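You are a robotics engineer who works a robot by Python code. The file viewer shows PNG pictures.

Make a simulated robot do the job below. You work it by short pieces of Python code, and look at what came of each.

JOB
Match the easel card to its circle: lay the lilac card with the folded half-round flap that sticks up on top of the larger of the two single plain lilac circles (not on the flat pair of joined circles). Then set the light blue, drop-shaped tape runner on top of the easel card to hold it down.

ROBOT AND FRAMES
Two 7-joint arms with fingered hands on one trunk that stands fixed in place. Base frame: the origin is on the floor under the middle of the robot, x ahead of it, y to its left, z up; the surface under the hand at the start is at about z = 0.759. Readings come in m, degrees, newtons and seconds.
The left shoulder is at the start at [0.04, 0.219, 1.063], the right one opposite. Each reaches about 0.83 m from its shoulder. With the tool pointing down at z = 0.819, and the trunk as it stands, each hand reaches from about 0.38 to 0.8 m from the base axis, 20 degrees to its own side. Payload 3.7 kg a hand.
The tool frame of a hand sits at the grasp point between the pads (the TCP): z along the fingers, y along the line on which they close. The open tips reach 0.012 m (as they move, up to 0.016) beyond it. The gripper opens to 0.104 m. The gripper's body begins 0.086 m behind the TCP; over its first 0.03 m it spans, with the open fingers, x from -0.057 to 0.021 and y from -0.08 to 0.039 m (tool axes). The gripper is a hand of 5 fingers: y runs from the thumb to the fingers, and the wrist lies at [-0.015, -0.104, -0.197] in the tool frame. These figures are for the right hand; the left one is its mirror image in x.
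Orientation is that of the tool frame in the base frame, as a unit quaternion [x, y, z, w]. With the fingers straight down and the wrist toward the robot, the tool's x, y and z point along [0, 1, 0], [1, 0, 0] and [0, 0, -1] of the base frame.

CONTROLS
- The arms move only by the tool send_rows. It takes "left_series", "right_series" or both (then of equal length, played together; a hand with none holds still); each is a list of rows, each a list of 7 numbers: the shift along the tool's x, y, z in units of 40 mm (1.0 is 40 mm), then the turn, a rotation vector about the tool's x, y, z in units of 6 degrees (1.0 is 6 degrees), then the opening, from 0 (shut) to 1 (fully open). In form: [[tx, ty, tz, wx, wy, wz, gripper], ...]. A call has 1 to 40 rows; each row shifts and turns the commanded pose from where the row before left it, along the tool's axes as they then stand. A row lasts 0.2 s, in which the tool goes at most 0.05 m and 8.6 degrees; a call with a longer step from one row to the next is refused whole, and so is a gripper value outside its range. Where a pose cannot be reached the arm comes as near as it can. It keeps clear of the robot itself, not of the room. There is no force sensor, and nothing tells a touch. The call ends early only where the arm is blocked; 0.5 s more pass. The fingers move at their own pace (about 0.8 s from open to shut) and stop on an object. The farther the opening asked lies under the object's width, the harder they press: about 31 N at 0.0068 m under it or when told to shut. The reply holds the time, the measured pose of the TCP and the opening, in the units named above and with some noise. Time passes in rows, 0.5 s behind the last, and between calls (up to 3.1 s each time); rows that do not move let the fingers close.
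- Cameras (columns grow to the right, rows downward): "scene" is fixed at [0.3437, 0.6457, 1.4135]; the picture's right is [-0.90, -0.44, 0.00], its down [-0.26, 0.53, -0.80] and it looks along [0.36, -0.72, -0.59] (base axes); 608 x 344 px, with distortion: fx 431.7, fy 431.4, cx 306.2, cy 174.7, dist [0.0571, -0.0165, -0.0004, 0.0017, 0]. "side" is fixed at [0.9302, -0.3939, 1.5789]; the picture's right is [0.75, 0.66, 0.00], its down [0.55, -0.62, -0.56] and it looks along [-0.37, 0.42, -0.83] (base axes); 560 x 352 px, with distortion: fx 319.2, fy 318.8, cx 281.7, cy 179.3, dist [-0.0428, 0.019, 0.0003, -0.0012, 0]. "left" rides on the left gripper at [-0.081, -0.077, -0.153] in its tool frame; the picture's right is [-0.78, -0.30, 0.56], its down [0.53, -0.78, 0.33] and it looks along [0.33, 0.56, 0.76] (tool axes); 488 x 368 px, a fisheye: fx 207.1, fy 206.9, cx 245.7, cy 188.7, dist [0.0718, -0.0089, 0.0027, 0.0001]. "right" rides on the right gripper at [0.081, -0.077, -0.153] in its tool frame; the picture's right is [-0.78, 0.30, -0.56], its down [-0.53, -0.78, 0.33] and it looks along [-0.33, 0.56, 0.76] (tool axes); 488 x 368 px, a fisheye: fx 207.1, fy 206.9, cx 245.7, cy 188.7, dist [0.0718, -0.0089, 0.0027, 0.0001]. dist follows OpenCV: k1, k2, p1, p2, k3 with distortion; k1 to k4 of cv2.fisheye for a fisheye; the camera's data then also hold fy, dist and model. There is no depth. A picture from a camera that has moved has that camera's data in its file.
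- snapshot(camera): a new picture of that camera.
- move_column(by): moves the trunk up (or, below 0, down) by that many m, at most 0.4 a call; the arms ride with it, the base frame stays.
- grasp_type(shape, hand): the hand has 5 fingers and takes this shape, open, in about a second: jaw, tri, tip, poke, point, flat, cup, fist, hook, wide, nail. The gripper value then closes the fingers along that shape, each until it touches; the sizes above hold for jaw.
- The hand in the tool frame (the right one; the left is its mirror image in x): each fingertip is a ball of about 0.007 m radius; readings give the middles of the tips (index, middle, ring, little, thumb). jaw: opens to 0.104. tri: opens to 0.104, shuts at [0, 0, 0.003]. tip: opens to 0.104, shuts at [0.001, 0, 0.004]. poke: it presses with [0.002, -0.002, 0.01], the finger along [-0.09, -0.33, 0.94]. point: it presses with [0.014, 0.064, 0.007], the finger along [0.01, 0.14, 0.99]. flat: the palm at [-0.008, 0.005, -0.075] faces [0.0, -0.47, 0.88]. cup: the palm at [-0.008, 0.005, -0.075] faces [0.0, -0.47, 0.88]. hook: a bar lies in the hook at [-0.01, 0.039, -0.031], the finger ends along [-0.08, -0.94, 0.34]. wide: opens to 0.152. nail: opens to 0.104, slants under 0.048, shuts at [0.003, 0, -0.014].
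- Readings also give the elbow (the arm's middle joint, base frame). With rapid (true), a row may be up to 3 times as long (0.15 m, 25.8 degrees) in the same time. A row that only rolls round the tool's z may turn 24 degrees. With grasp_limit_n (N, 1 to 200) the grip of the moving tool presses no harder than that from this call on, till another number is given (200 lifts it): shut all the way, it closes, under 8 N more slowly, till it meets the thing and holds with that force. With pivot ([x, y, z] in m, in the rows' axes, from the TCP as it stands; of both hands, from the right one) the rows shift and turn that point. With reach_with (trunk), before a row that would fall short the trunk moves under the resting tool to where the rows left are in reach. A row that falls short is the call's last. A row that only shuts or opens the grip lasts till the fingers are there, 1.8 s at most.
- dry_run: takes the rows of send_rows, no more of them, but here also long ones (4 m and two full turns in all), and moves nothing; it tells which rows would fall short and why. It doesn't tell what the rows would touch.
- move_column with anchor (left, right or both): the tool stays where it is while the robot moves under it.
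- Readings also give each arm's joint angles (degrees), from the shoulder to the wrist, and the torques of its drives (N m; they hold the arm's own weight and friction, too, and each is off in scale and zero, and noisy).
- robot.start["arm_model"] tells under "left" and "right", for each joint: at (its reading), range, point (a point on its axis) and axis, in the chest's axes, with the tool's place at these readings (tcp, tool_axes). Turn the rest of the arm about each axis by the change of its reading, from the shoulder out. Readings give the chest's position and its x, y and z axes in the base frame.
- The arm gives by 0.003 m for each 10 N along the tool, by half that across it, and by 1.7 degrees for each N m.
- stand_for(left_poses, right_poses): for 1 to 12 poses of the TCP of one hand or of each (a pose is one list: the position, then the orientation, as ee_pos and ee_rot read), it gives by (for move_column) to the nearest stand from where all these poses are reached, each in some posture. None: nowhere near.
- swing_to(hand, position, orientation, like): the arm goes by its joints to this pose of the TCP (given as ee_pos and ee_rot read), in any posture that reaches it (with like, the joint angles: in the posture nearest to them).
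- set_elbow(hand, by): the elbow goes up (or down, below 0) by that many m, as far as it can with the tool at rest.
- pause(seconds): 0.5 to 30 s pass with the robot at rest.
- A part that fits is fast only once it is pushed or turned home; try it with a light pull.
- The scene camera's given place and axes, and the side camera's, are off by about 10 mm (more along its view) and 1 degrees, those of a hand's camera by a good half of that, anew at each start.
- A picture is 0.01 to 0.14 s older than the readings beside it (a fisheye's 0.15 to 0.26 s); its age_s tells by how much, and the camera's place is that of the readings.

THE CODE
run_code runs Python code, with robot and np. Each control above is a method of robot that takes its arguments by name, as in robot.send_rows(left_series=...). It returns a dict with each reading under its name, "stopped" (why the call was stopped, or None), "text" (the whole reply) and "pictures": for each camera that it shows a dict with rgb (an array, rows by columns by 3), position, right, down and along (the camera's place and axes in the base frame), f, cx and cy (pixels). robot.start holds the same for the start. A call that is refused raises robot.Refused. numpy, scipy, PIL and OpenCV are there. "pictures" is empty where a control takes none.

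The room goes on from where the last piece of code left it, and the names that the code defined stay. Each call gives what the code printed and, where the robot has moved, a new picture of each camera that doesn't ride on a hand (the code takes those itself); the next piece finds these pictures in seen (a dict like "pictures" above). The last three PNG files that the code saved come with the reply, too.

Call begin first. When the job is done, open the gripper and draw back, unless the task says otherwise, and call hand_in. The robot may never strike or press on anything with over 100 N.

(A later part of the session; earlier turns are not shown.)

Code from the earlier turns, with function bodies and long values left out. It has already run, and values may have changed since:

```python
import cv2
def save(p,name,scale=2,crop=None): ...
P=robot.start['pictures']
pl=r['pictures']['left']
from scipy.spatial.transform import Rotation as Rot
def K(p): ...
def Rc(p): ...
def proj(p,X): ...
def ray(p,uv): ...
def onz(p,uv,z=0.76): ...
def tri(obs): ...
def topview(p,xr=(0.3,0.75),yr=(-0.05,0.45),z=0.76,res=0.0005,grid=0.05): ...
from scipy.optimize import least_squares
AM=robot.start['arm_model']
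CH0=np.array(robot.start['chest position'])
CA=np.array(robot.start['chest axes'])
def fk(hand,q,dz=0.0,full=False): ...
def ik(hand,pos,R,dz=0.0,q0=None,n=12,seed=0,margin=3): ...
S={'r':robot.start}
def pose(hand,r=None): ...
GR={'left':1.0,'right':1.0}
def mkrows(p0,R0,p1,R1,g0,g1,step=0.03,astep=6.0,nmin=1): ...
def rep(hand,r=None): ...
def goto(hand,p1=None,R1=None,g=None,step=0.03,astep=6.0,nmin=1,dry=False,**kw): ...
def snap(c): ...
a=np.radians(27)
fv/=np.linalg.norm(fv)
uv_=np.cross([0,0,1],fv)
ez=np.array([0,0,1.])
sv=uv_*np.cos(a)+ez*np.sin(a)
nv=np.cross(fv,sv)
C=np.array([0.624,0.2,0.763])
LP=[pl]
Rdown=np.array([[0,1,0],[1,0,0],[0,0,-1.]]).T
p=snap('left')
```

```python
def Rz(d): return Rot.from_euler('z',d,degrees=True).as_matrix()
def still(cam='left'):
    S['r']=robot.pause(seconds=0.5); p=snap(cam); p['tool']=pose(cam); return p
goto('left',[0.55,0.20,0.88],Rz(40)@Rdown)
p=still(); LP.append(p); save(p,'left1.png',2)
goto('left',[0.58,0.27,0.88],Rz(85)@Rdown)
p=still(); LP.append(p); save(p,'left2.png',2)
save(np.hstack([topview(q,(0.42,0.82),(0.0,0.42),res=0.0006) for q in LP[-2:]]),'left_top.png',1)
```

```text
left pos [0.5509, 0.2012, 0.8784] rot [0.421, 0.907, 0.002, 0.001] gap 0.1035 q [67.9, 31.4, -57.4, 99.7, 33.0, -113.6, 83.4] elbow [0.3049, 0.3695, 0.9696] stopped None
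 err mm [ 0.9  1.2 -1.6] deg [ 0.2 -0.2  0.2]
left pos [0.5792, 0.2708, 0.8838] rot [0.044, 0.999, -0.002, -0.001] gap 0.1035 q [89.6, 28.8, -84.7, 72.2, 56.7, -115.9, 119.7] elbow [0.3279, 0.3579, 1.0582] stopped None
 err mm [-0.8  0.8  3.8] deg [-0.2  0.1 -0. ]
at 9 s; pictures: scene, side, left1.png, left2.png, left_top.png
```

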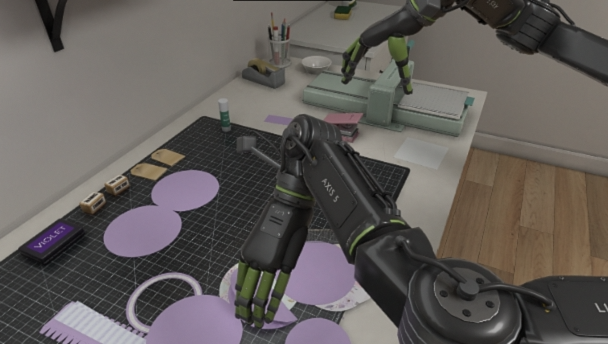

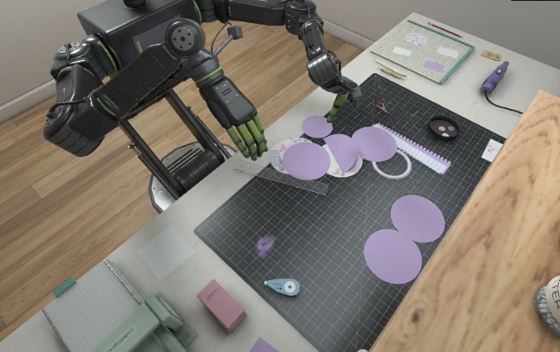

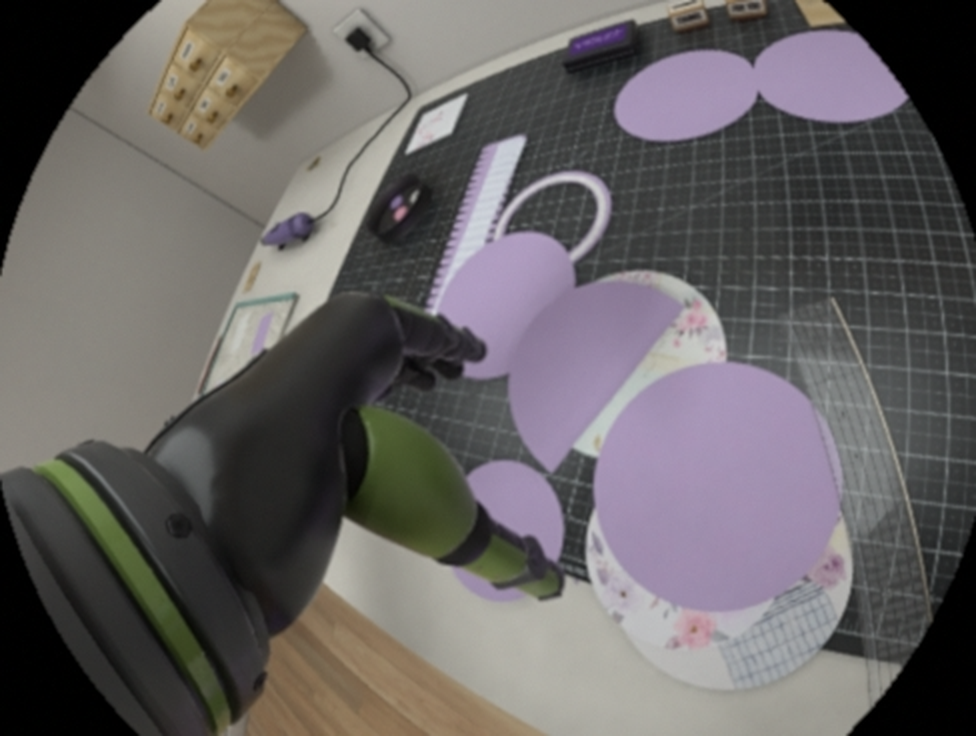

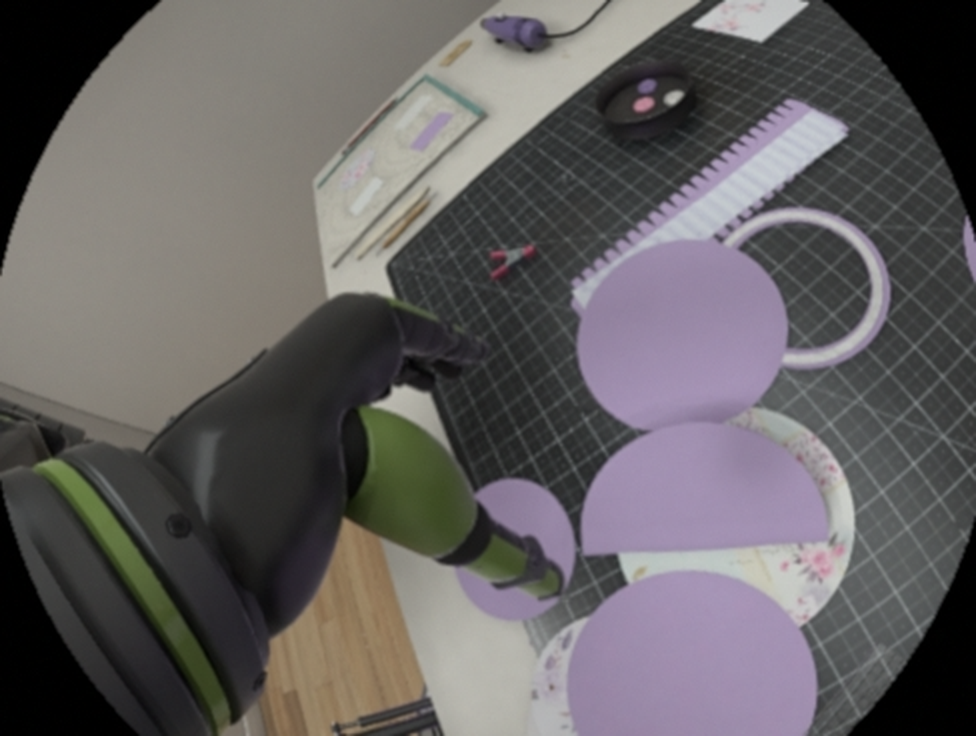

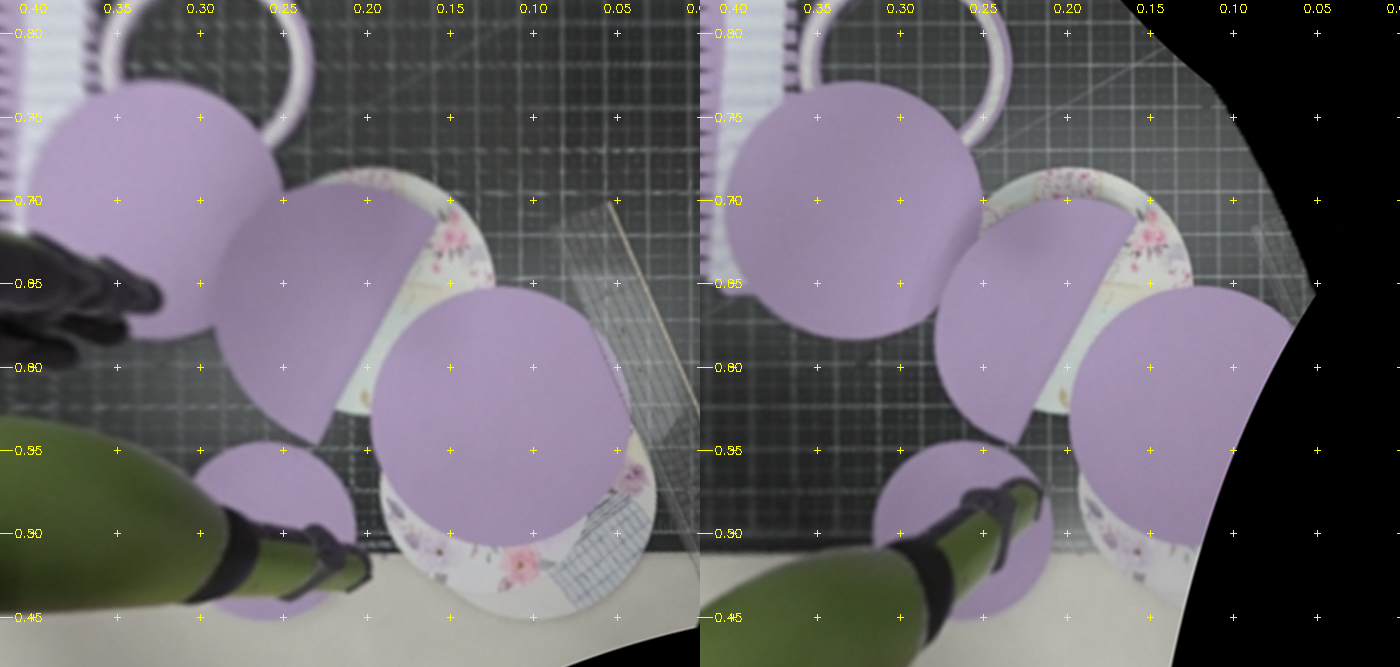

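```python
from scipy.ndimage import map_coordinates, gaussian_filter
def card_curves(x):
    cx,cy,z,yaw,ang,R,D=x
    f=np.array([np.cos(yaw),np.sin(yaw),0]);u=np.cross(ez,f);s=u*np.cos(ang)+ez*np.sin(ang);c=np.array([cx,cy,z])
    t=np.radians(np.linspace(3,177,60))[:,None]
    flap=c+R*(f*np.cos(t)+s*np.sin(t)); half=c+R*(f*np.cos(t)+u*np.sin(t))
    t2=np.radians(np.linspace(-70,250,80))[:,None]
    full=c+D*u+R*(f*np.cos(t2)+u*np.sin(t2)); fold=c+f*np.linspace(-R,R,30)[:,None]
    return dict(flap=flap,half=half,full=full,fold=fold)
def overlay(p,curves,scale=4,crop=None,pad=15,cols=None):
    uvs=[proj(p,c) for c in curves]; al=np.vstack(uvs)
    if crop is None:
        crop=(int(max(al[:,0].min()-pad,0)),int(max(al[:,1].min()-pad,0)),int(min(al[:,0].max()+pad,p['rgb'].shape[1])),int(min(al[:,1].max()+pad,p['rgb'].shape[0])))
    im=p['rgb'][crop[1]:crop[3],crop[0]:crop[2]]; im=cv2.resize(im,None,fx=scale,fy=scale,interpolation=cv2.INTER_CUBIC)
    cols=cols or [(255,0,0),(0,255,0),(0,255,255),(255,255,0),(255,128,0),(0,0,255)]
    for i,uv in enumerate(uvs):
        for q in uv: cv2.circle(im,(int(round((q[0]-crop[0]+.5)*scale-.5)),int(round((q[1]-crop[1]+.5)*scale-.5))),1,cols[i%len(cols)],-1)
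    return im
def tile(ims,cols=2):
    h=max(i.shape[0] for i in ims); w=max(i.shape[1] for i in ims); rows=(len(ims)+cols-1)//cols
    o=np.zeros((rows*h,cols*w,3),np.uint8)
    for k,i in enumerate(ims): o[k//cols*h:k//cols*h+i.shape[0],k%cols*w:k%cols*w+i.shape[1]]=i
    return o
def edges(p,pts,rng=3.0,thr=3.0):
    im=gaussian_filter(p['rgb'].astype(float),(0.7,0.7,0)); uv=proj(p,pts); t=np.gradient(uv,axis=0); t/=np.linalg.norm(t,axis=1)[:,None]; n=np.c_[-t[:,1],t[:,0]]
    s=np.arange(-rng,rng+.01,0.1); q=uv[:,None,:]+s[None,:,None]*n[:,None,:]
    v=np.stack([map_coordinates(im[...,c],[q[...,1],q[...,0]],order=3,mode='nearest') for c in range(3)],-1)
    g=np.linalg.norm(np.gradient(v,0.1,axis=1),axis=2); k=g.argmax(1); ok=(k>0)&(k<len(s)-1)&(g.max(1)>thr)
    return q[np.arange(len(k)),k],n,ok
x=np.array([0.622,0.194,0.762,np.radians(-27.3),np.radians(27),0.077,0.151])
for it in range(4):
    E=[]
    for p in LP:
        cc=card_curves(x)
        for k in ['flap','full','fold']:
            e,n,ok=edges(p,cc[k],rng=[3,2.5,2,1.5][it]); E.append((p,k,e,n,ok))
    def res(x):
        cc=card_curves(x); return np.concatenate([(((proj(p,cc[k])-e)*n).sum(1))[ok] for p,k,e,n,ok in E])
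    r=least_squares(res,x,loss='cauchy',f_scale=0.5,x_scale=[.001,.001,.001,.01,.01,.001,.001]); x=r.x
    print(x,np.degrees(x[3:5]),np.median(abs(r.fun)))
CARD=x.copy()
save(tile([overlay(p,[card_curves(x)[k] for k in ['flap','full','fold','half']],scale=4) for p in LP]),'fit.png',1)
def circ(c,R,n=80):
    t=np.linspace(0,2*np.pi,n,endpoint=False); return np.array(c)+R*np.c_[np.cos(t),np.sin(t),0*t]
y=np.array([0.571,0.12,0.762,0.077])
for it in range(3):
    E=[(p,)+edges(p,circ(y[:3],y[3]),rng=[3,2,1.5][it]) for p in LP]
    r=least_squares(lambda y:np.concatenate([(((proj(p,circ(y[:3],y[3]))-e)*n).sum(1))[ok] for p,e,n,ok in E]),y,loss='cauchy',f_scale=0.5,x_scale=.001); y=r.x
print('big circle',y,np.median(abs(r.fun))); BIG=y.copy()
```

```text
[ 0.6218  0.1948  0.761  -0.5003  0.4822  0.0781  0.1504] [-28.6648  27.6292] 0.541424588952298
[ 0.6217  0.1949  0.761  -0.5017  0.4847  0.0781  0.1502] [-28.7461  27.7741] 0.5709245643065226
[ 0.6216  0.195   0.761  -0.5024  0.4873  0.078   0.1501] [-28.7867  27.9205] 0.468852581951403
[ 0.6216  0.1953  0.7611 -0.503   0.4913  0.0779  0.1499] [-28.8181  28.1479] 0.3593662832919761
big circle [0.5702 0.1198 0.7599 0.0781] 0.21196490555205788
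at 9 s; pictures: fit.png
```

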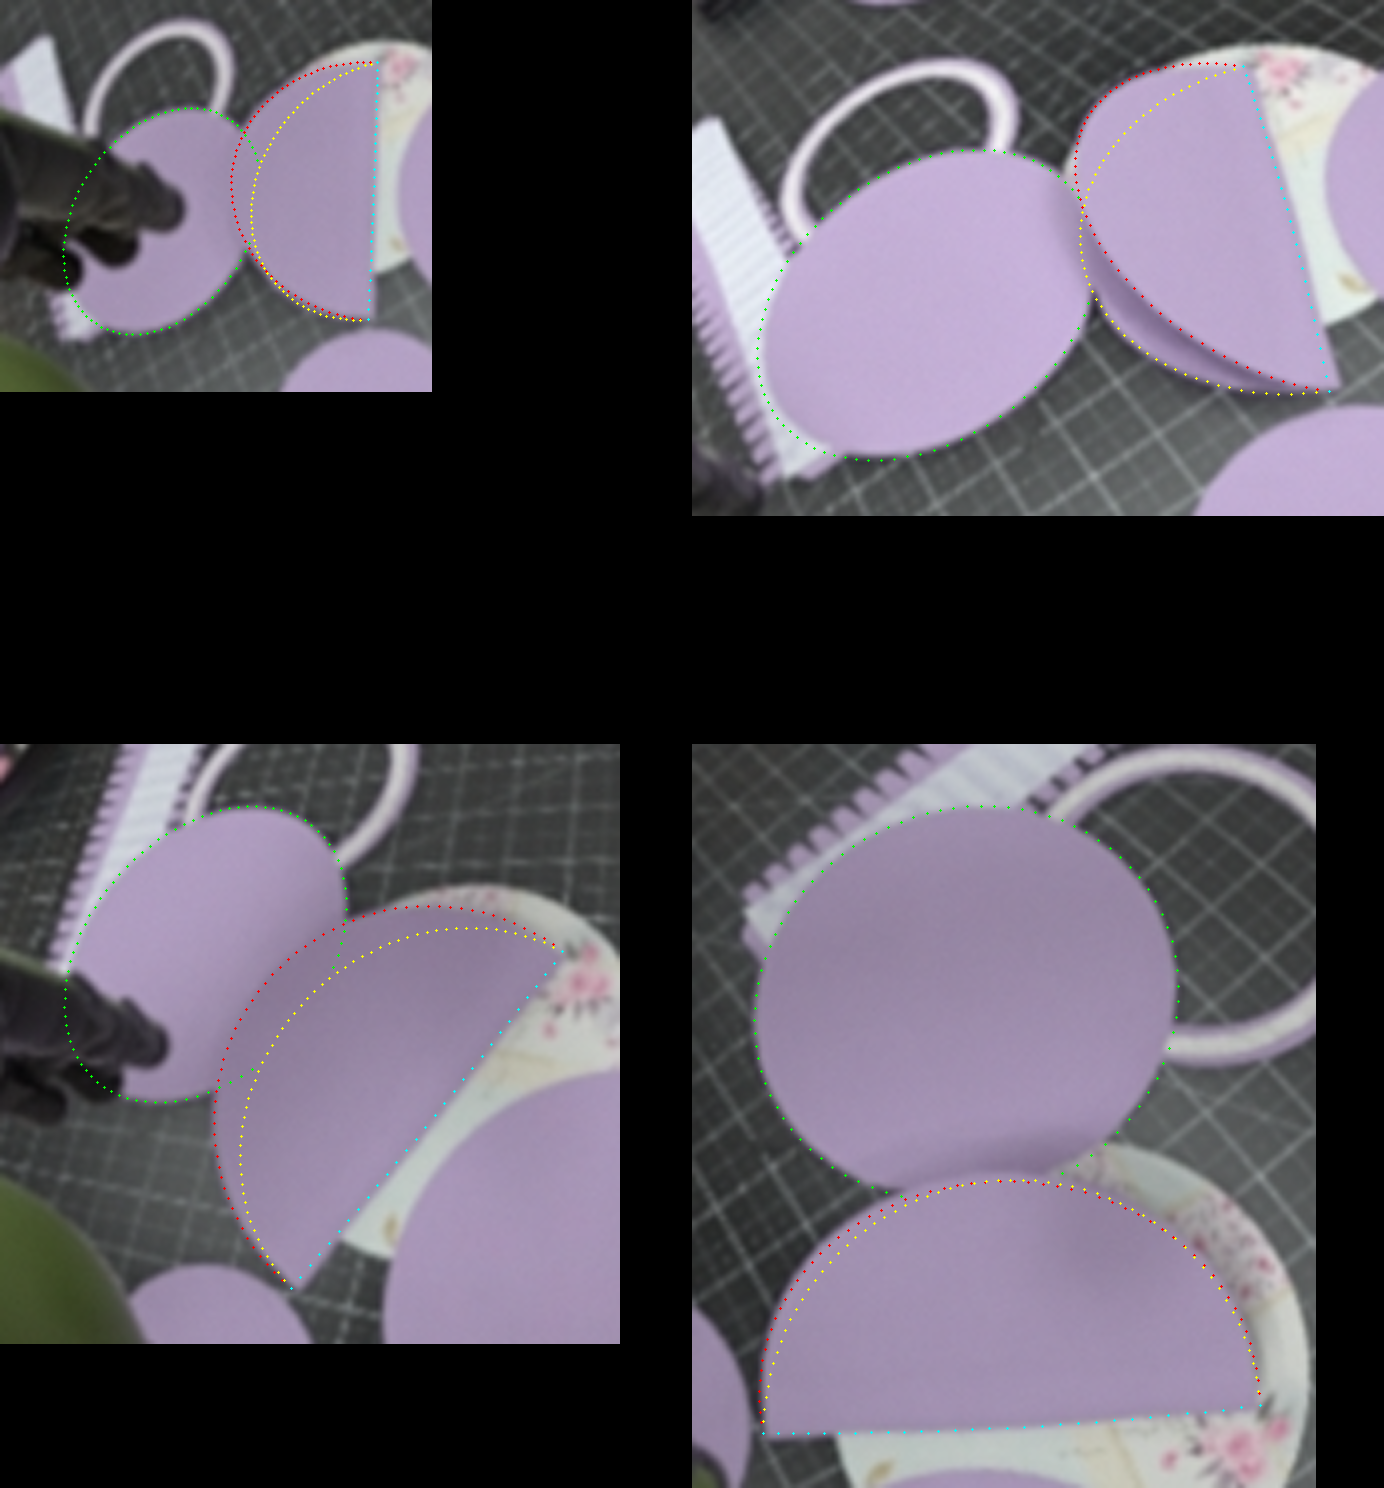

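```python
goto('left',[0.54,0.22,0.95],Rdown)
goto('right',[0.56,-0.07,0.92],Rz(65)@Rdown,dry=True)
```

```text
left pos [0.5408, 0.2201, 0.951] rot [0.706, 0.708, 0.001, -0.002] gap 0.1035 q [102.7, 51.8, -89.9, 104.9, 70.0, -76.0, 55.5] elbow [0.2469, 0.4583, 1.11] stopped None
 err mm [0.8 0.1 1. ] deg [0.2 0.1 0.2]
right hand would fall short: row 9, 10, 11 (row 9: joint 7 at its end (1 is at the shoulder); short by 0.012 m and 6.0 degrees; another posture of the arm reaches the last pose; with reach_with the robot looks for a place from which the rows are in reach)
right fingertips at the last pose, as now bent (base frame): [[0.578, -0.016, 0.917], [0.593, -0.022, 0.916], [0.609, -0.029, 0.92], [0.622, -0.037, 0.939], [0.534, -0.124, 0.918]]
at 12 s; pictures: scene, side
```

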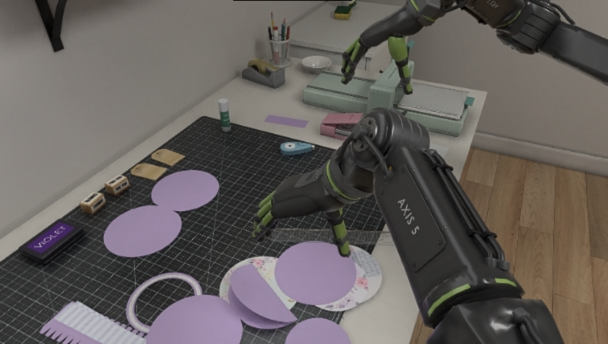

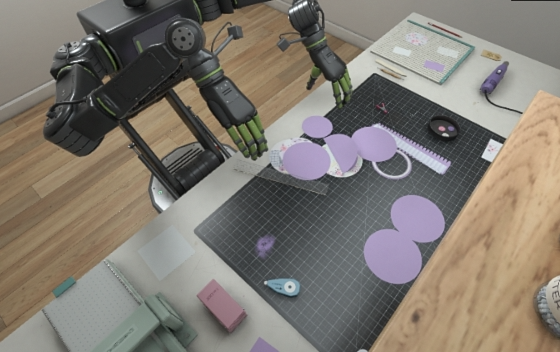

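```python
goto('right',[0.56,-0.06,0.90],Rz(45)@Rdown)
SH={}
for sh in ['jaw','tri','tip']:
    S['r']=robot.grasp_type(shape=sh,hand='left'); GR['left']=1.0
    goto('left',g=0.12); S['r']=robot.pause(seconds=1.0)
    print(sh,S['r']['left_fingertips'],S['r']['left_finger_gap'])
    SH[sh]=dict(pose=pose('left'),tips=np.array(S['r']['left_fingertips']),pics={c:snap(c) for c in ['left','right','scene','side']})
def T2W(ps,X): return ps[0]+np.atleast_2d(X)@ps[1].T
box=np.array([[x,y,z] for x in [-.02,.05] for y in [-.06,.05] for z in [-.11,.01]])
ims=[]
for sh in SH:
    for c,sc in [('right',4),('scene',4),('left',2)]:
        d=SH[sh]; p=d['pics'][c]; b=proj(p,T2W(d['pose'],box)); cen=b.mean(0); h=230//sc
        crop=(int(max(cen[0]-h,0)),int(max(cen[1]-h,0)),int(cen[0]+h),int(cen[1]+h))
        ims.append(overlay(p,[T2W(d['pose'],d['tips'])],sc,crop))
save(tile(ims,3),'shapes.png',1)
```

```text
right pos [0.5587, -0.0616, 0.9002] rot [0.385, 0.923, 0.001, 0.003] gap 0.1034 q [80.1, 31.4, -68.3, 90.4, -106.3, 69.7, -168.5] elbow [0.3149, -0.3683, 1.0197] stopped None
 err mm [-1.3 -1.6  0.2] deg [-0.  -0.4 -0.3]
left pos [0.5412, 0.2196, 0.9511] rot [0.706, 0.708, 0.0, -0.001] gap 0.0125 q [102.7, 51.7, -89.9, 104.8, 70.0, -76.0, 55.7] elbow [0.2469, 0.4583, 1.11] stopped None
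 err mm [0. 0. 0.] deg [-0.2 -0.   0. ]
jaw [[-0.0053, 0.0138, 0.004], [0.0109, 0.013, 0.0042], [0.027, 0.0131, 0.0003], [0.0429, 0.0156, -0.0115], [0.0011, -0.0133, 0.0029]] 0.0128
left pos [0.5412, 0.2196, 0.9511] rot [0.706, 0.708, 0.0, -0.001] gap 0.011 q [102.7, 51.7, -89.9, 104.8, 70.0, -76.0, 55.7] elbow [0.2469, 0.4583, 1.11] stopped None
 err mm [0.1 0.  0. ] deg [-0.2 -0.   0. ]
tri [[-0.0077, 0.0132, 0.004], [0.0089, 0.0129, 0.0046], [0.025, -0.0065, -0.0552], [0.0362, -0.0078, -0.0621], [0.0004, -0.0136, 0.0026]] 0.011
left pos [0.5412, 0.2196, 0.9511] rot [0.706, 0.708, 0.0, -0.001] gap 0.0123 q [102.7, 51.7, -89.9, 104.8, 70.0, -76.0, 55.7] elbow [0.2469, 0.4583, 1.11] stopped None
 err mm [0. 0. 0.] deg [0. 0. 0.]
tip [[-0.0012, 0.0128, 0.0045], [0.0088, -0.0039, -0.0468], [0.0248, -0.0073, -0.0557], [0.0362, -0.0078, -0.0621], [0.0003, -0.0144, 0.0033]] 0.0113
at 27 s; pictures: scene, side, shapes.png
```

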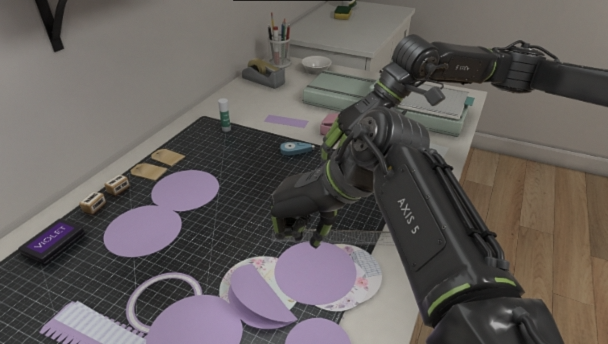

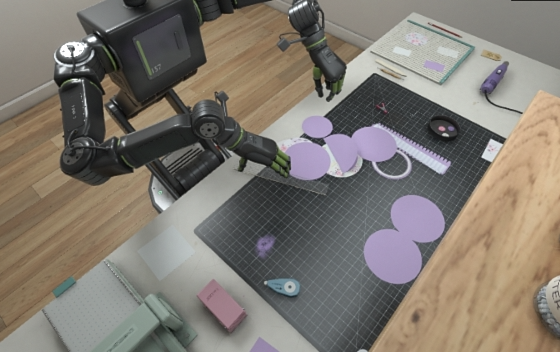

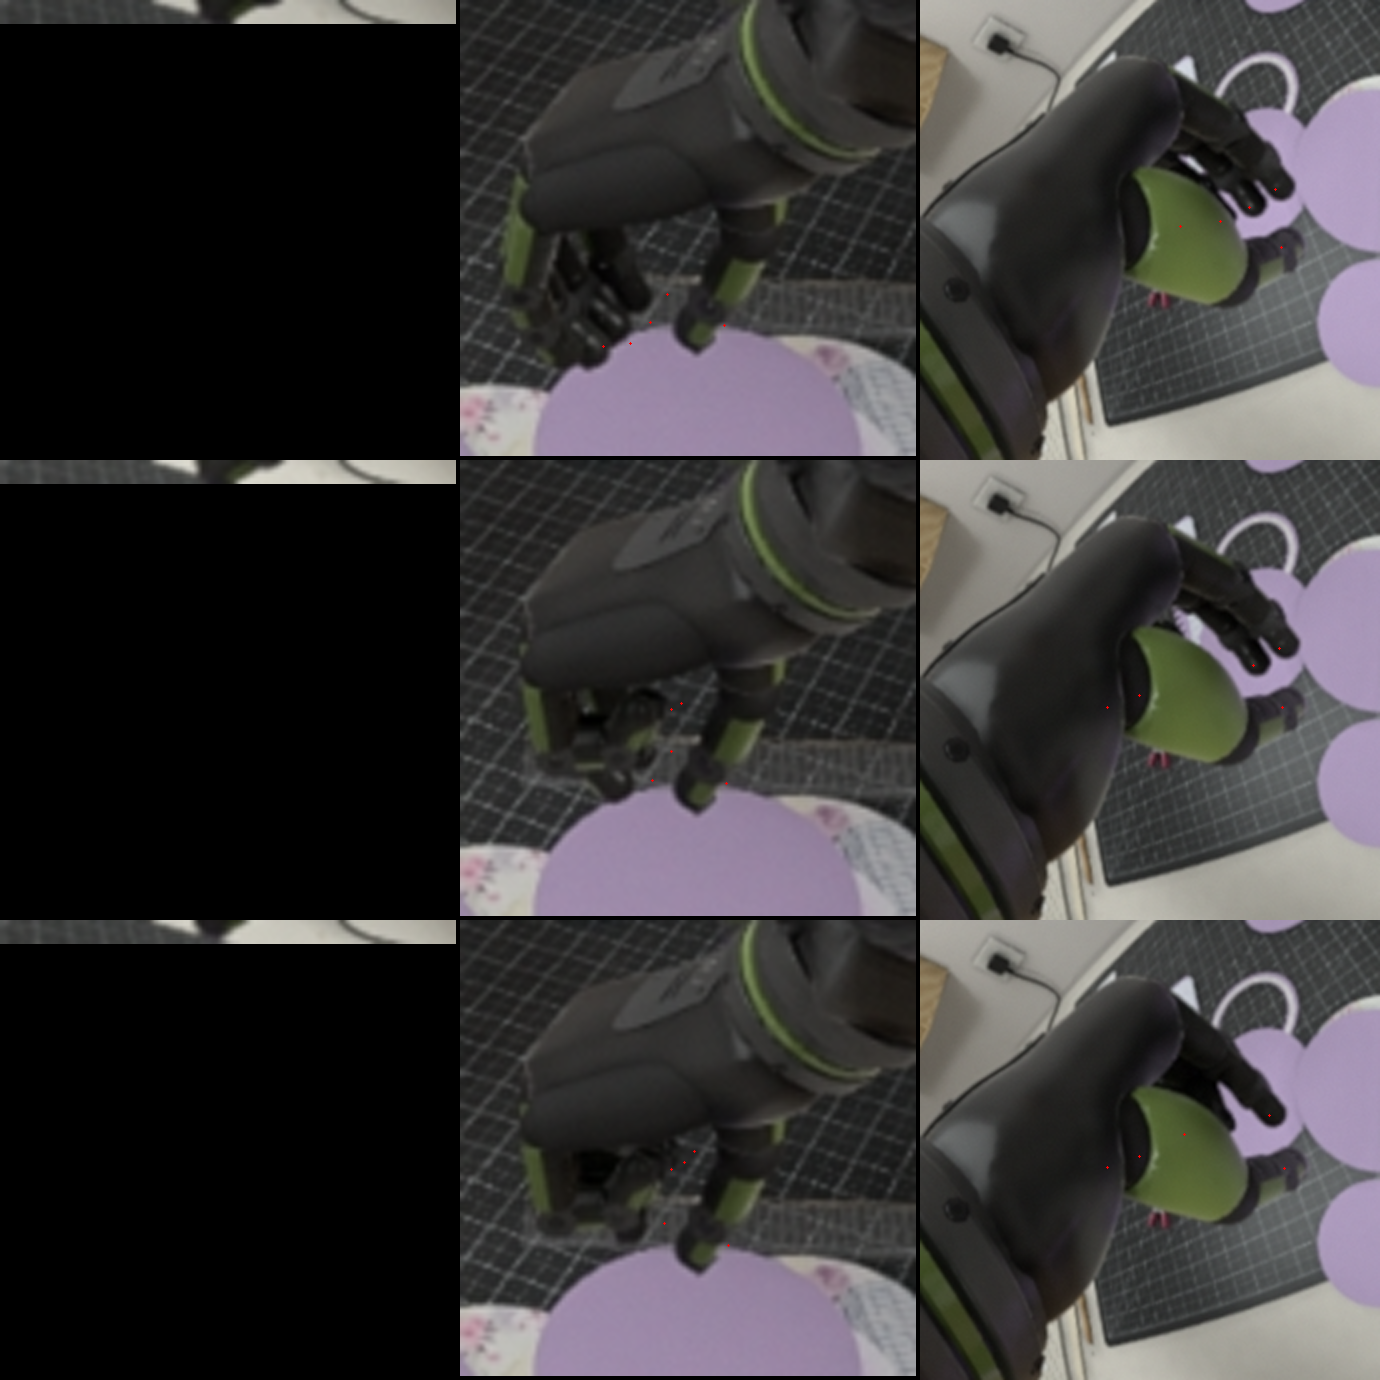

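```python
def Rx(d): return Rot.from_euler('x',d,degrees=True).as_matrix()
def Ry(d): return Rot.from_euler('y',d,degrees=True).as_matrix()
r=goto('right',[0.60,0.02,0.92],Rx(50)@Rz(25)@Rdown,dry=True)
if 'short' not in r['text']:
    goto('right',[0.60,0.02,0.92],Rx(50)@Rz(25)@Rdown)
    S['r']=robot.grasp_type(shape='tri',hand='left'); GR['left']=1.0
    goto('left',g=0.12); S['r']=robot.pause(seconds=1.0)
    SH['tri2']=dict(pose=pose('left'),tips=np.array(S['r']['left_fingertips']),pics={c:snap(c) for c in ['left','right','scene','side']})
    save(SH['tri2']['pics']['right'],'right.png',2.5)
```

```text
every row is in reach
right fingertips at the last pose, as now bent (base frame): [[0.65, 0.043, 0.941], [0.658, 0.034, 0.929], [0.665, 0.021, 0.92], [0.67, -0.003, 0.921], [0.546, 0.006, 0.9]]
right pos [0.5981, 0.021, 0.9204] rot [0.487, 0.765, 0.356, -0.227] gap 0.1038 q [60.8, 28.6, -54.6, 86.0, -102.4, 36.3, -148.7] elbow [0.2951, -0.3566, 0.9307] stopped None
 err mm [-1.9  1.   0.4] deg [-0.1  0.   0. ]
left pos [0.5412, 0.2196, 0.951] rot [0.706, 0.708, 0.0, -0.001] gap 0.0093 q [102.7, 51.7, -89.9, 104.8, 70.0, -76.0, 55.7] elbow [0.2469, 0.4583, 1.11] stopped None
 err mm [0. 0. 0.] deg [0. 0. 0.]
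at 33 s; pictures: scene, side, right.png
```

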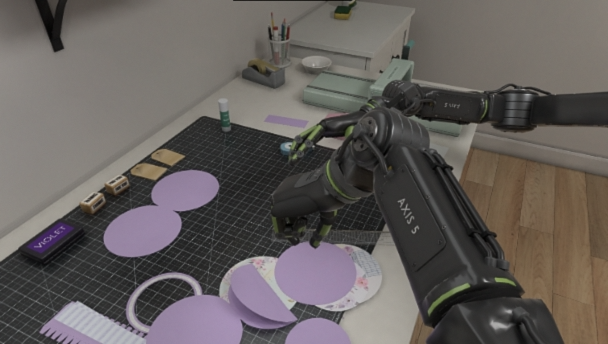

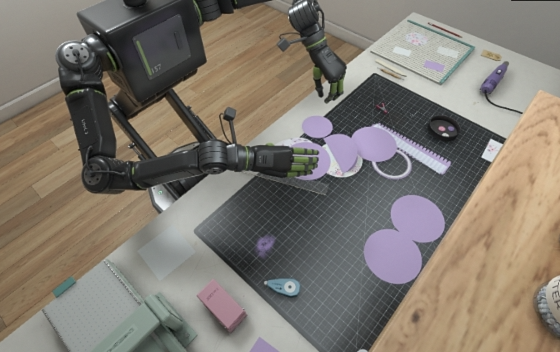

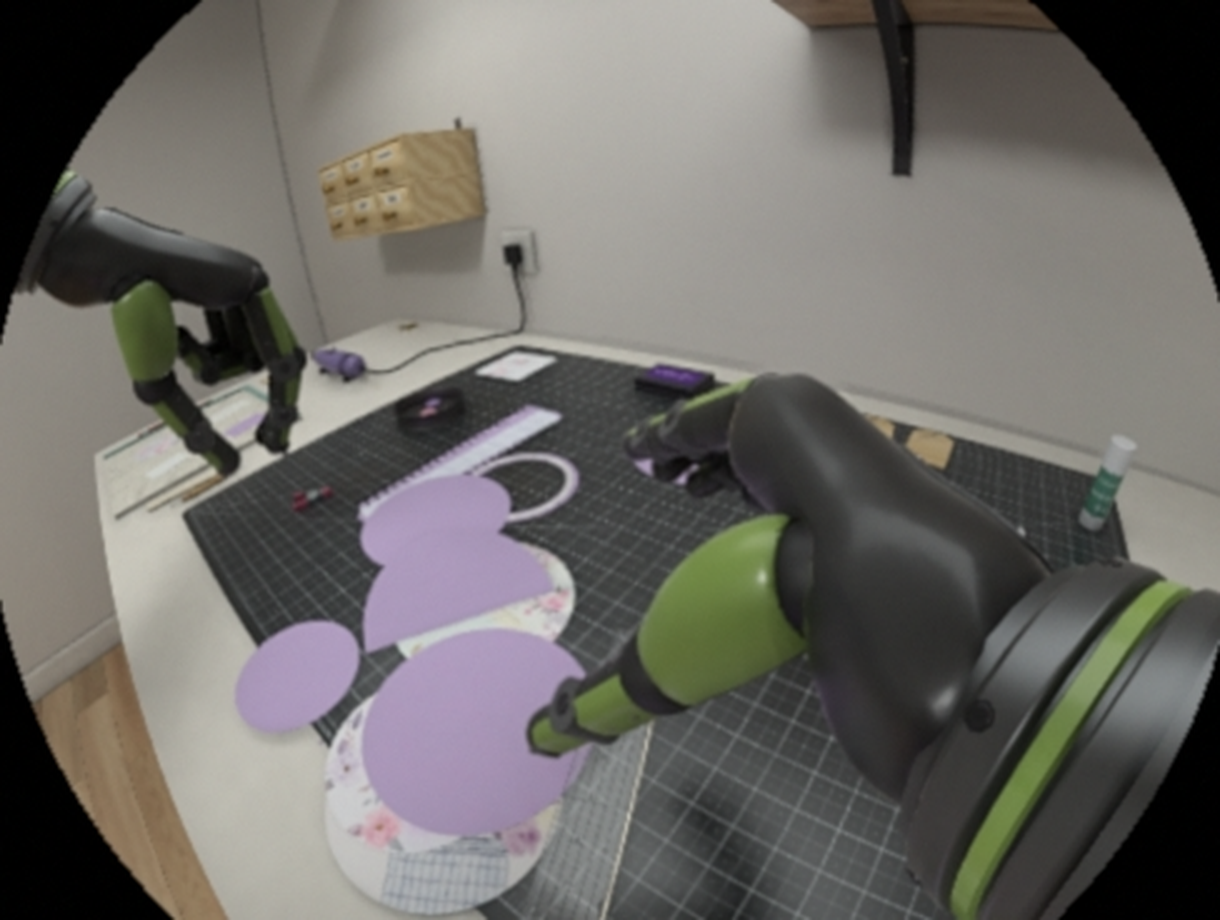

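```python
def planeview(p,o,a,b,ar,br,res=0.0003,grid=0.01):
    # columns along a, rows along b
    A,B=np.meshgrid(np.arange(ar[0],ar[1],res),np.arange(br[0],br[1],res))
    uv=proj(p,o+A.ravel()[:,None]*a+B.ravel()[:,None]*b).astype(np.float32)
    im=cv2.remap(p['rgb'],uv[:,0].reshape(A.shape),uv[:,1].reshape(A.shape),cv2.INTER_CUBIC)
    im=(255*(im/255.)**0.6).astype(np.uint8)
    for i in range(int(np.ceil(ar[0]/grid)),int(ar[1]/grid)+1):
        c=int((i*grid-ar[0])/res)
        if i%2==0: cv2.putText(im,'%d'%round(i*grid*1000),(c-10,12),0,0.4,(255,0,0),1)
        for j in range(int(np.ceil(br[0]/grid)),int(br[1]/grid)+1):
            rr=int((j*grid-br[0])/res); cv2.drawMarker(im,(c,rr),(255,0,0) if (i==0 or j==0) else (255,255,0),cv2.MARKER_CROSS,5,1)
            if j%2==0 and i==0: cv2.putText(im,'%d'%round(j*grid*1000),(2,rr+4),0,0.4,(255,0,0),1)
    return im
d=SH['tri2']; p0,R0=d['pose']; print(d['tips'])
ims=[planeview(d['pics']['right'],p0-0.005*R0[:,0],R0[:,1],R0[:,2],(-0.11,0.07),(-0.16,0.03),res=0.00027),
     planeview(d['pics']['scene'],p0+0.04*R0[:,0],R0[:,1],R0[:,2],(-0.11,0.07),(-0.16,0.03),res=0.00027)]
save(tile(ims),'prof.png',1)
```

```text
[[-0.0097  0.0126  0.0048]
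 [ 0.0097  0.0125  0.0044]
 [ 0.0249 -0.0072 -0.0539]
 [ 0.0362 -0.0078 -0.0621]
 [-0.0001 -0.0145  0.0028]]
at 33 s; pictures: prof.png
```

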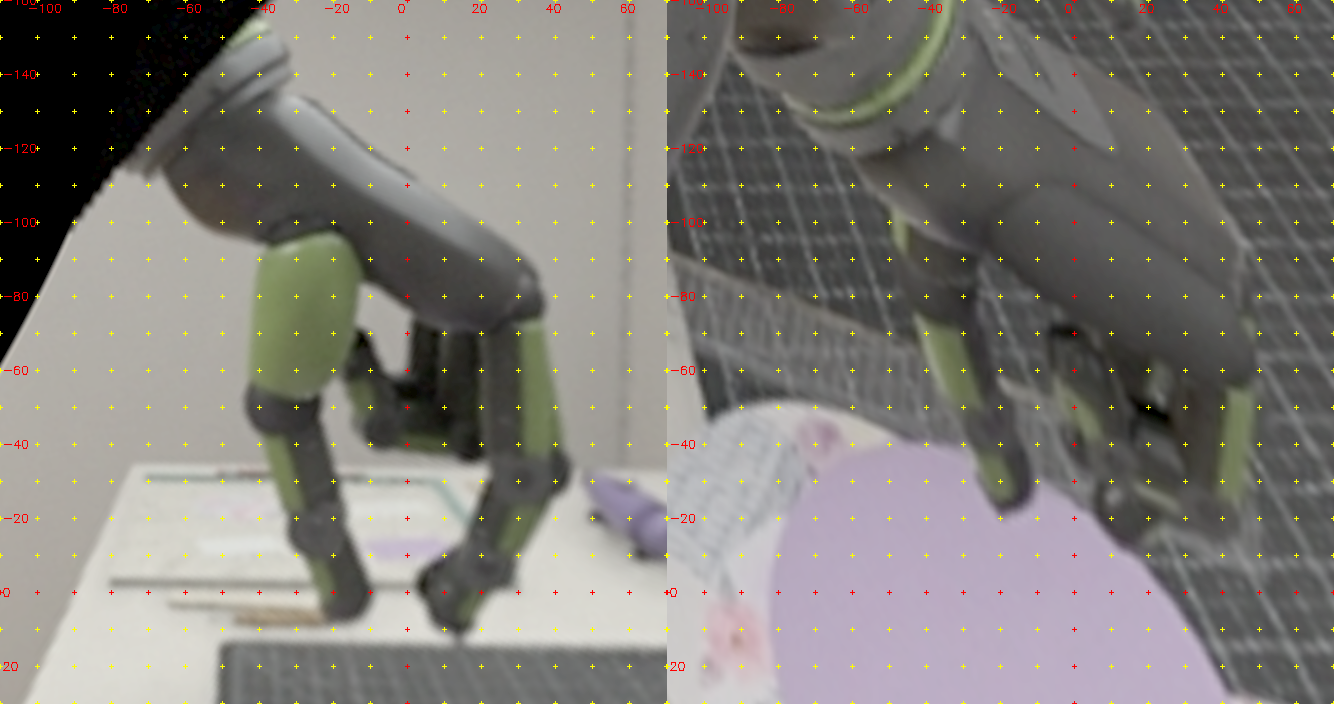

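```python
def cardframe(x):
    f=np.array([np.cos(x[3]),np.sin(x[3]),0]);u=np.cross(ez,f);s=u*np.cos(x[4])+ez*np.sin(x[4]);return np.array(x[:3]),f,u,s,np.cross(f,s)
C,fv,uv_,sv,nv=cardframe(CARD)
def grasp_pose(phi,delta,ds=0.063,df=-0.004):
    ph=np.radians(phi); zt=np.cos(ph)*fv-np.sin(ph)*sv; yt=-nv
    R=np.stack([np.cross(yt,zt),yt,zt],1)
    R=Rot.from_rotvec(fv*np.radians(delta)).as_matrix()@R
    tipc=C+ds*sv+df*fv
    return tipc-0.004*R[:,2],R
def handpts(gap):
    e=(gap-0.012)/2; out=[]
    for x in [-0.009,0.009]:
        for (y,z,r,k) in [(0.013,0.0045,0.007,1),(0.017,-0.002,0.0075,.9),(0.021,-0.008,0.008,.85),(0.028,-0.02,0.008,.7),(0.035,-0.032,0.0095,.5),(0.028,-0.078,0.011,0)]:
            out.append([x,y+k*e,z,r])
    out+=[[0.027,0.026,-0.04,0.009],[0.045,0.024,-0.04,0.009],[0.045,0.028,-0.07,0.012]]
    for (y,z,r,k) in [(-0.0135,0.003,0.007,1),(-0.022,-0.017,0.008,.8),(-0.031,-0.048,0.01,.5)]: out.append([0,y-k*e,z,r])
    return np.array(out)
def clear(p,R,gap):
    H=handpts(gap); W=p+H[:,:3]@R.T; d=W-C
    a=d@fv;b=d@sv;h=d@nv; rad=np.hypot(a,b); out=np.maximum(rad-CARD[5],0)
    df=np.hypot(out,h)-H[:,3]
    return np.round([1000*(W[:,2]-H[:,3]-C[2]).min(),1000*df[:-3].min(),1000*df[-3:].min()],1)
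for phi in [55,62,70]:
  for delta in [0,8,15]:
    p,R=grasp_pose(phi,delta); print(phi,delta,'zt',R[:,2],'clear base/finger-flap/thumb-flap',clear(p,R,0.012),clear(p,R,0.016))
p,R=grasp_pose(62,8)
qc=np.array([80,38,-62,54,88,-87,99.])
for dz in [0,-0.08]:
  o=ik('left',p,R,dz,q0=qc,n=1); print('grasp',dz,round(o[0][0],4),np.round(o[0][1]))
  q=o[0][1]
  for rot in [0,-20,-40,-50,-60]:
    Q=Rz(rot); u2=Q@uv_; C2=BIG[:3]+(0.018-0.15)*u2
    o=ik('left',C2+Q@(p-C),Q@R,dz,q0=q,n=1); q=o[0][1]; print(' place',rot,round(o[0][0],4),np.round(q),fk('left',q,dz,True)[2][[3,5]].round(3).tolist())
```

```text
55 0 zt [ 0.1544 -0.9093 -0.3864] clear base/finger-flap/thumb-flap [0.8 6.  6.5] [-0.   8.   8.5]
55 8 zt [ 0.1837 -0.856  -0.4832] clear base/finger-flap/thumb-flap [6.3 5.2 6.5] [5.5 7.2 8.5]
55 15 zt [ 0.2145 -0.8001 -0.5602] clear base/finger-flap/thumb-flap [9.4 4.3 6.3] [8.  6.3 8.2]
62 0 zt [ 0.0361 -0.9084 -0.4165] clear base/finger-flap/thumb-flap [2.4 6.  6.5] [1.5 8.  8.5]
62 8 zt [ 0.0677 -0.851  -0.5208] clear base/finger-flap/thumb-flap [8.2 5.3 6.5] [7.1 7.3 8.5]
62 15 zt [ 0.1008 -0.7907 -0.6038] clear base/finger-flap/thumb-flap [10.   4.6  6.3] [8.6 6.5 8.2]
70 0 zt [-0.0997 -0.8908 -0.4433] clear base/finger-flap/thumb-flap [3.9 6.  6.5] [3.  8.  8.5]
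70 8 zt [-0.0661 -0.8297 -0.5543] clear base/finger-flap/thumb-flap [9.6 5.5 6.5] [8.2 7.5 8.5]
70 15 zt [-0.0308 -0.7655 -0.6426] clear base/finger-flap/thumb-flap [10.8  4.9  6.3] [9.3 6.8 8.2]
grasp 0 0.0246 [ 68.  37. -60.  52.  85. -74.  90.]
 place 0 0.037 [ 57.  34. -59.  92.  69. -76. 128.] [[0.276, 0.382, 0.923], [0.481, 0.178, 0.973]]
 place -20 0.0006 [ 58.  35. -58.  89.  78. -80. 105.] [[0.274, 0.389, 0.929], [0.496, 0.204, 0.975]]
 place -40 0.0035 [ 61.  34. -59.  79.  87. -86.  79.] [[0.284, 0.383, 0.942], [0.529, 0.224, 0.975]]
 place -50 0.0008 [ 64.  32. -61.  73.  90. -89.  66.] [[0.294, 0.375, 0.951], [0.548, 0.229, 0.975]]
 place -60 0.0033 [ 67.  30. -64.  66.  92. -93.  54.] [[0.305, 0.364, 0.962], [0.567, 0.232, 0.975]]
grasp -0.08 0.0 [ 81.  39. -72.  52.  96. -78.  92.]
 place 0 0.047 [ 73.  37. -68.  94.  82. -77. 133.] [[0.296, 0.396, 0.914], [0.484, 0.179, 0.974]]
 place -20 0.0 [ 75.  39. -69.  91.  91. -79. 110.] [[0.291, 0.406, 0.922], [0.496, 0.204, 0.975]]
 place -40 0.0003 [ 76.  37. -69.  81.  99. -86.  83.] [[0.298, 0.398, 0.928], [0.53, 0.224, 0.975]]
 place -50 0.0025 [ 78.  36. -71.  75. 101. -90.  71.] [[0.305, 0.389, 0.933], [0.548, 0.229, 0.975]]
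 place -60 0.004 [ 80.  33. -73.  69. 104. -94.  58.] [[0.314, 0.377, 0.941], [0.567, 0.232, 0.975]]
at 33 s; pictures: none, as the robot has not moved
```

```python
def ik(hand,pos,R,dz=0.0,q0=None,margin=3,it=150):
    rg=np.array(AM[hand]['range']); lo=rg[:,0]+margin; hi=rg[:,1]-margin; q=np.clip(np.array(q0,float),lo,hi)
    def f(q):
        p,Rq=fk(hand,q,dz); return np.r_[(pos-p)*4,Rot.from_matrix(R@Rq.T).as_rotvec()]
    for k in range(it):
        e=f(q)
        if np.linalg.norm(e)<1e-4: break
        J=np.stack([(e-f(q+0.01*np.eye(7)[i]))/np.radians(0.01) for i in range(7)],1)
        act=np.ones(7)
        for _ in range(2):
            Ja=J*act; dq=np.degrees(Ja.T@np.linalg.solve(Ja@Ja.T+0.002*np.eye(6),e))
            act=act*~(((q<=lo)&(dq<0))|((q>=hi)&(dq>0)))
        dq*=min(1,10/max(abs(dq).max(),1e-9)); q=np.clip(q+dq,lo,hi)
    return np.linalg.norm(f(q)),q
pg,Rg=grasp_pose(68,9); print(pg,Rg)
pre=pg+0.035*uv_+0.11*ez
r=goto('left',pre,Rg,dry=True)
if 'short' not in r['text']:
    goto('left',pre,Rg,g=0.17)
    p=still(); LP.append(p); save(p,'left.png',2.5)
    save(overlay(p,[card_curves(CARD)[k] for k in ['flap','full','fold']]+[circ(BIG[:3],BIG[3]),T2W(p['tool'],S['r']['left_fingertips'])],scale=4),'fit.png',1)
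```

```text
[0.645  0.2492 0.793 ] [[-0.9563  0.2911 -0.028 ]
 [ 0.1853  0.5291 -0.8281]
 [-0.2262 -0.7971 -0.5599]]
every row is in reach
left fingertips at the last pose, as now bent (base frame): [[0.674, 0.281, 0.891], [0.657, 0.284, 0.887], [0.637, 0.325, 0.933], [0.627, 0.333, 0.935], [0.658, 0.269, 0.911]]
left pos [0.6622, 0.279, 0.9011] rot [0.139, 0.872, -0.465, 0.058] gap 0.0163 q [91.3, 28.0, -80.2, 24.6, 101.6, -87.3, 73.4] elbow [0.3296, 0.3506, 1.0688] stopped None
 err mm [ 0.3 -0.8 -1.9] deg [ 0.  -0.3 -0.2]
at 38 s; pictures: scene, side, left.png, fit.png
```

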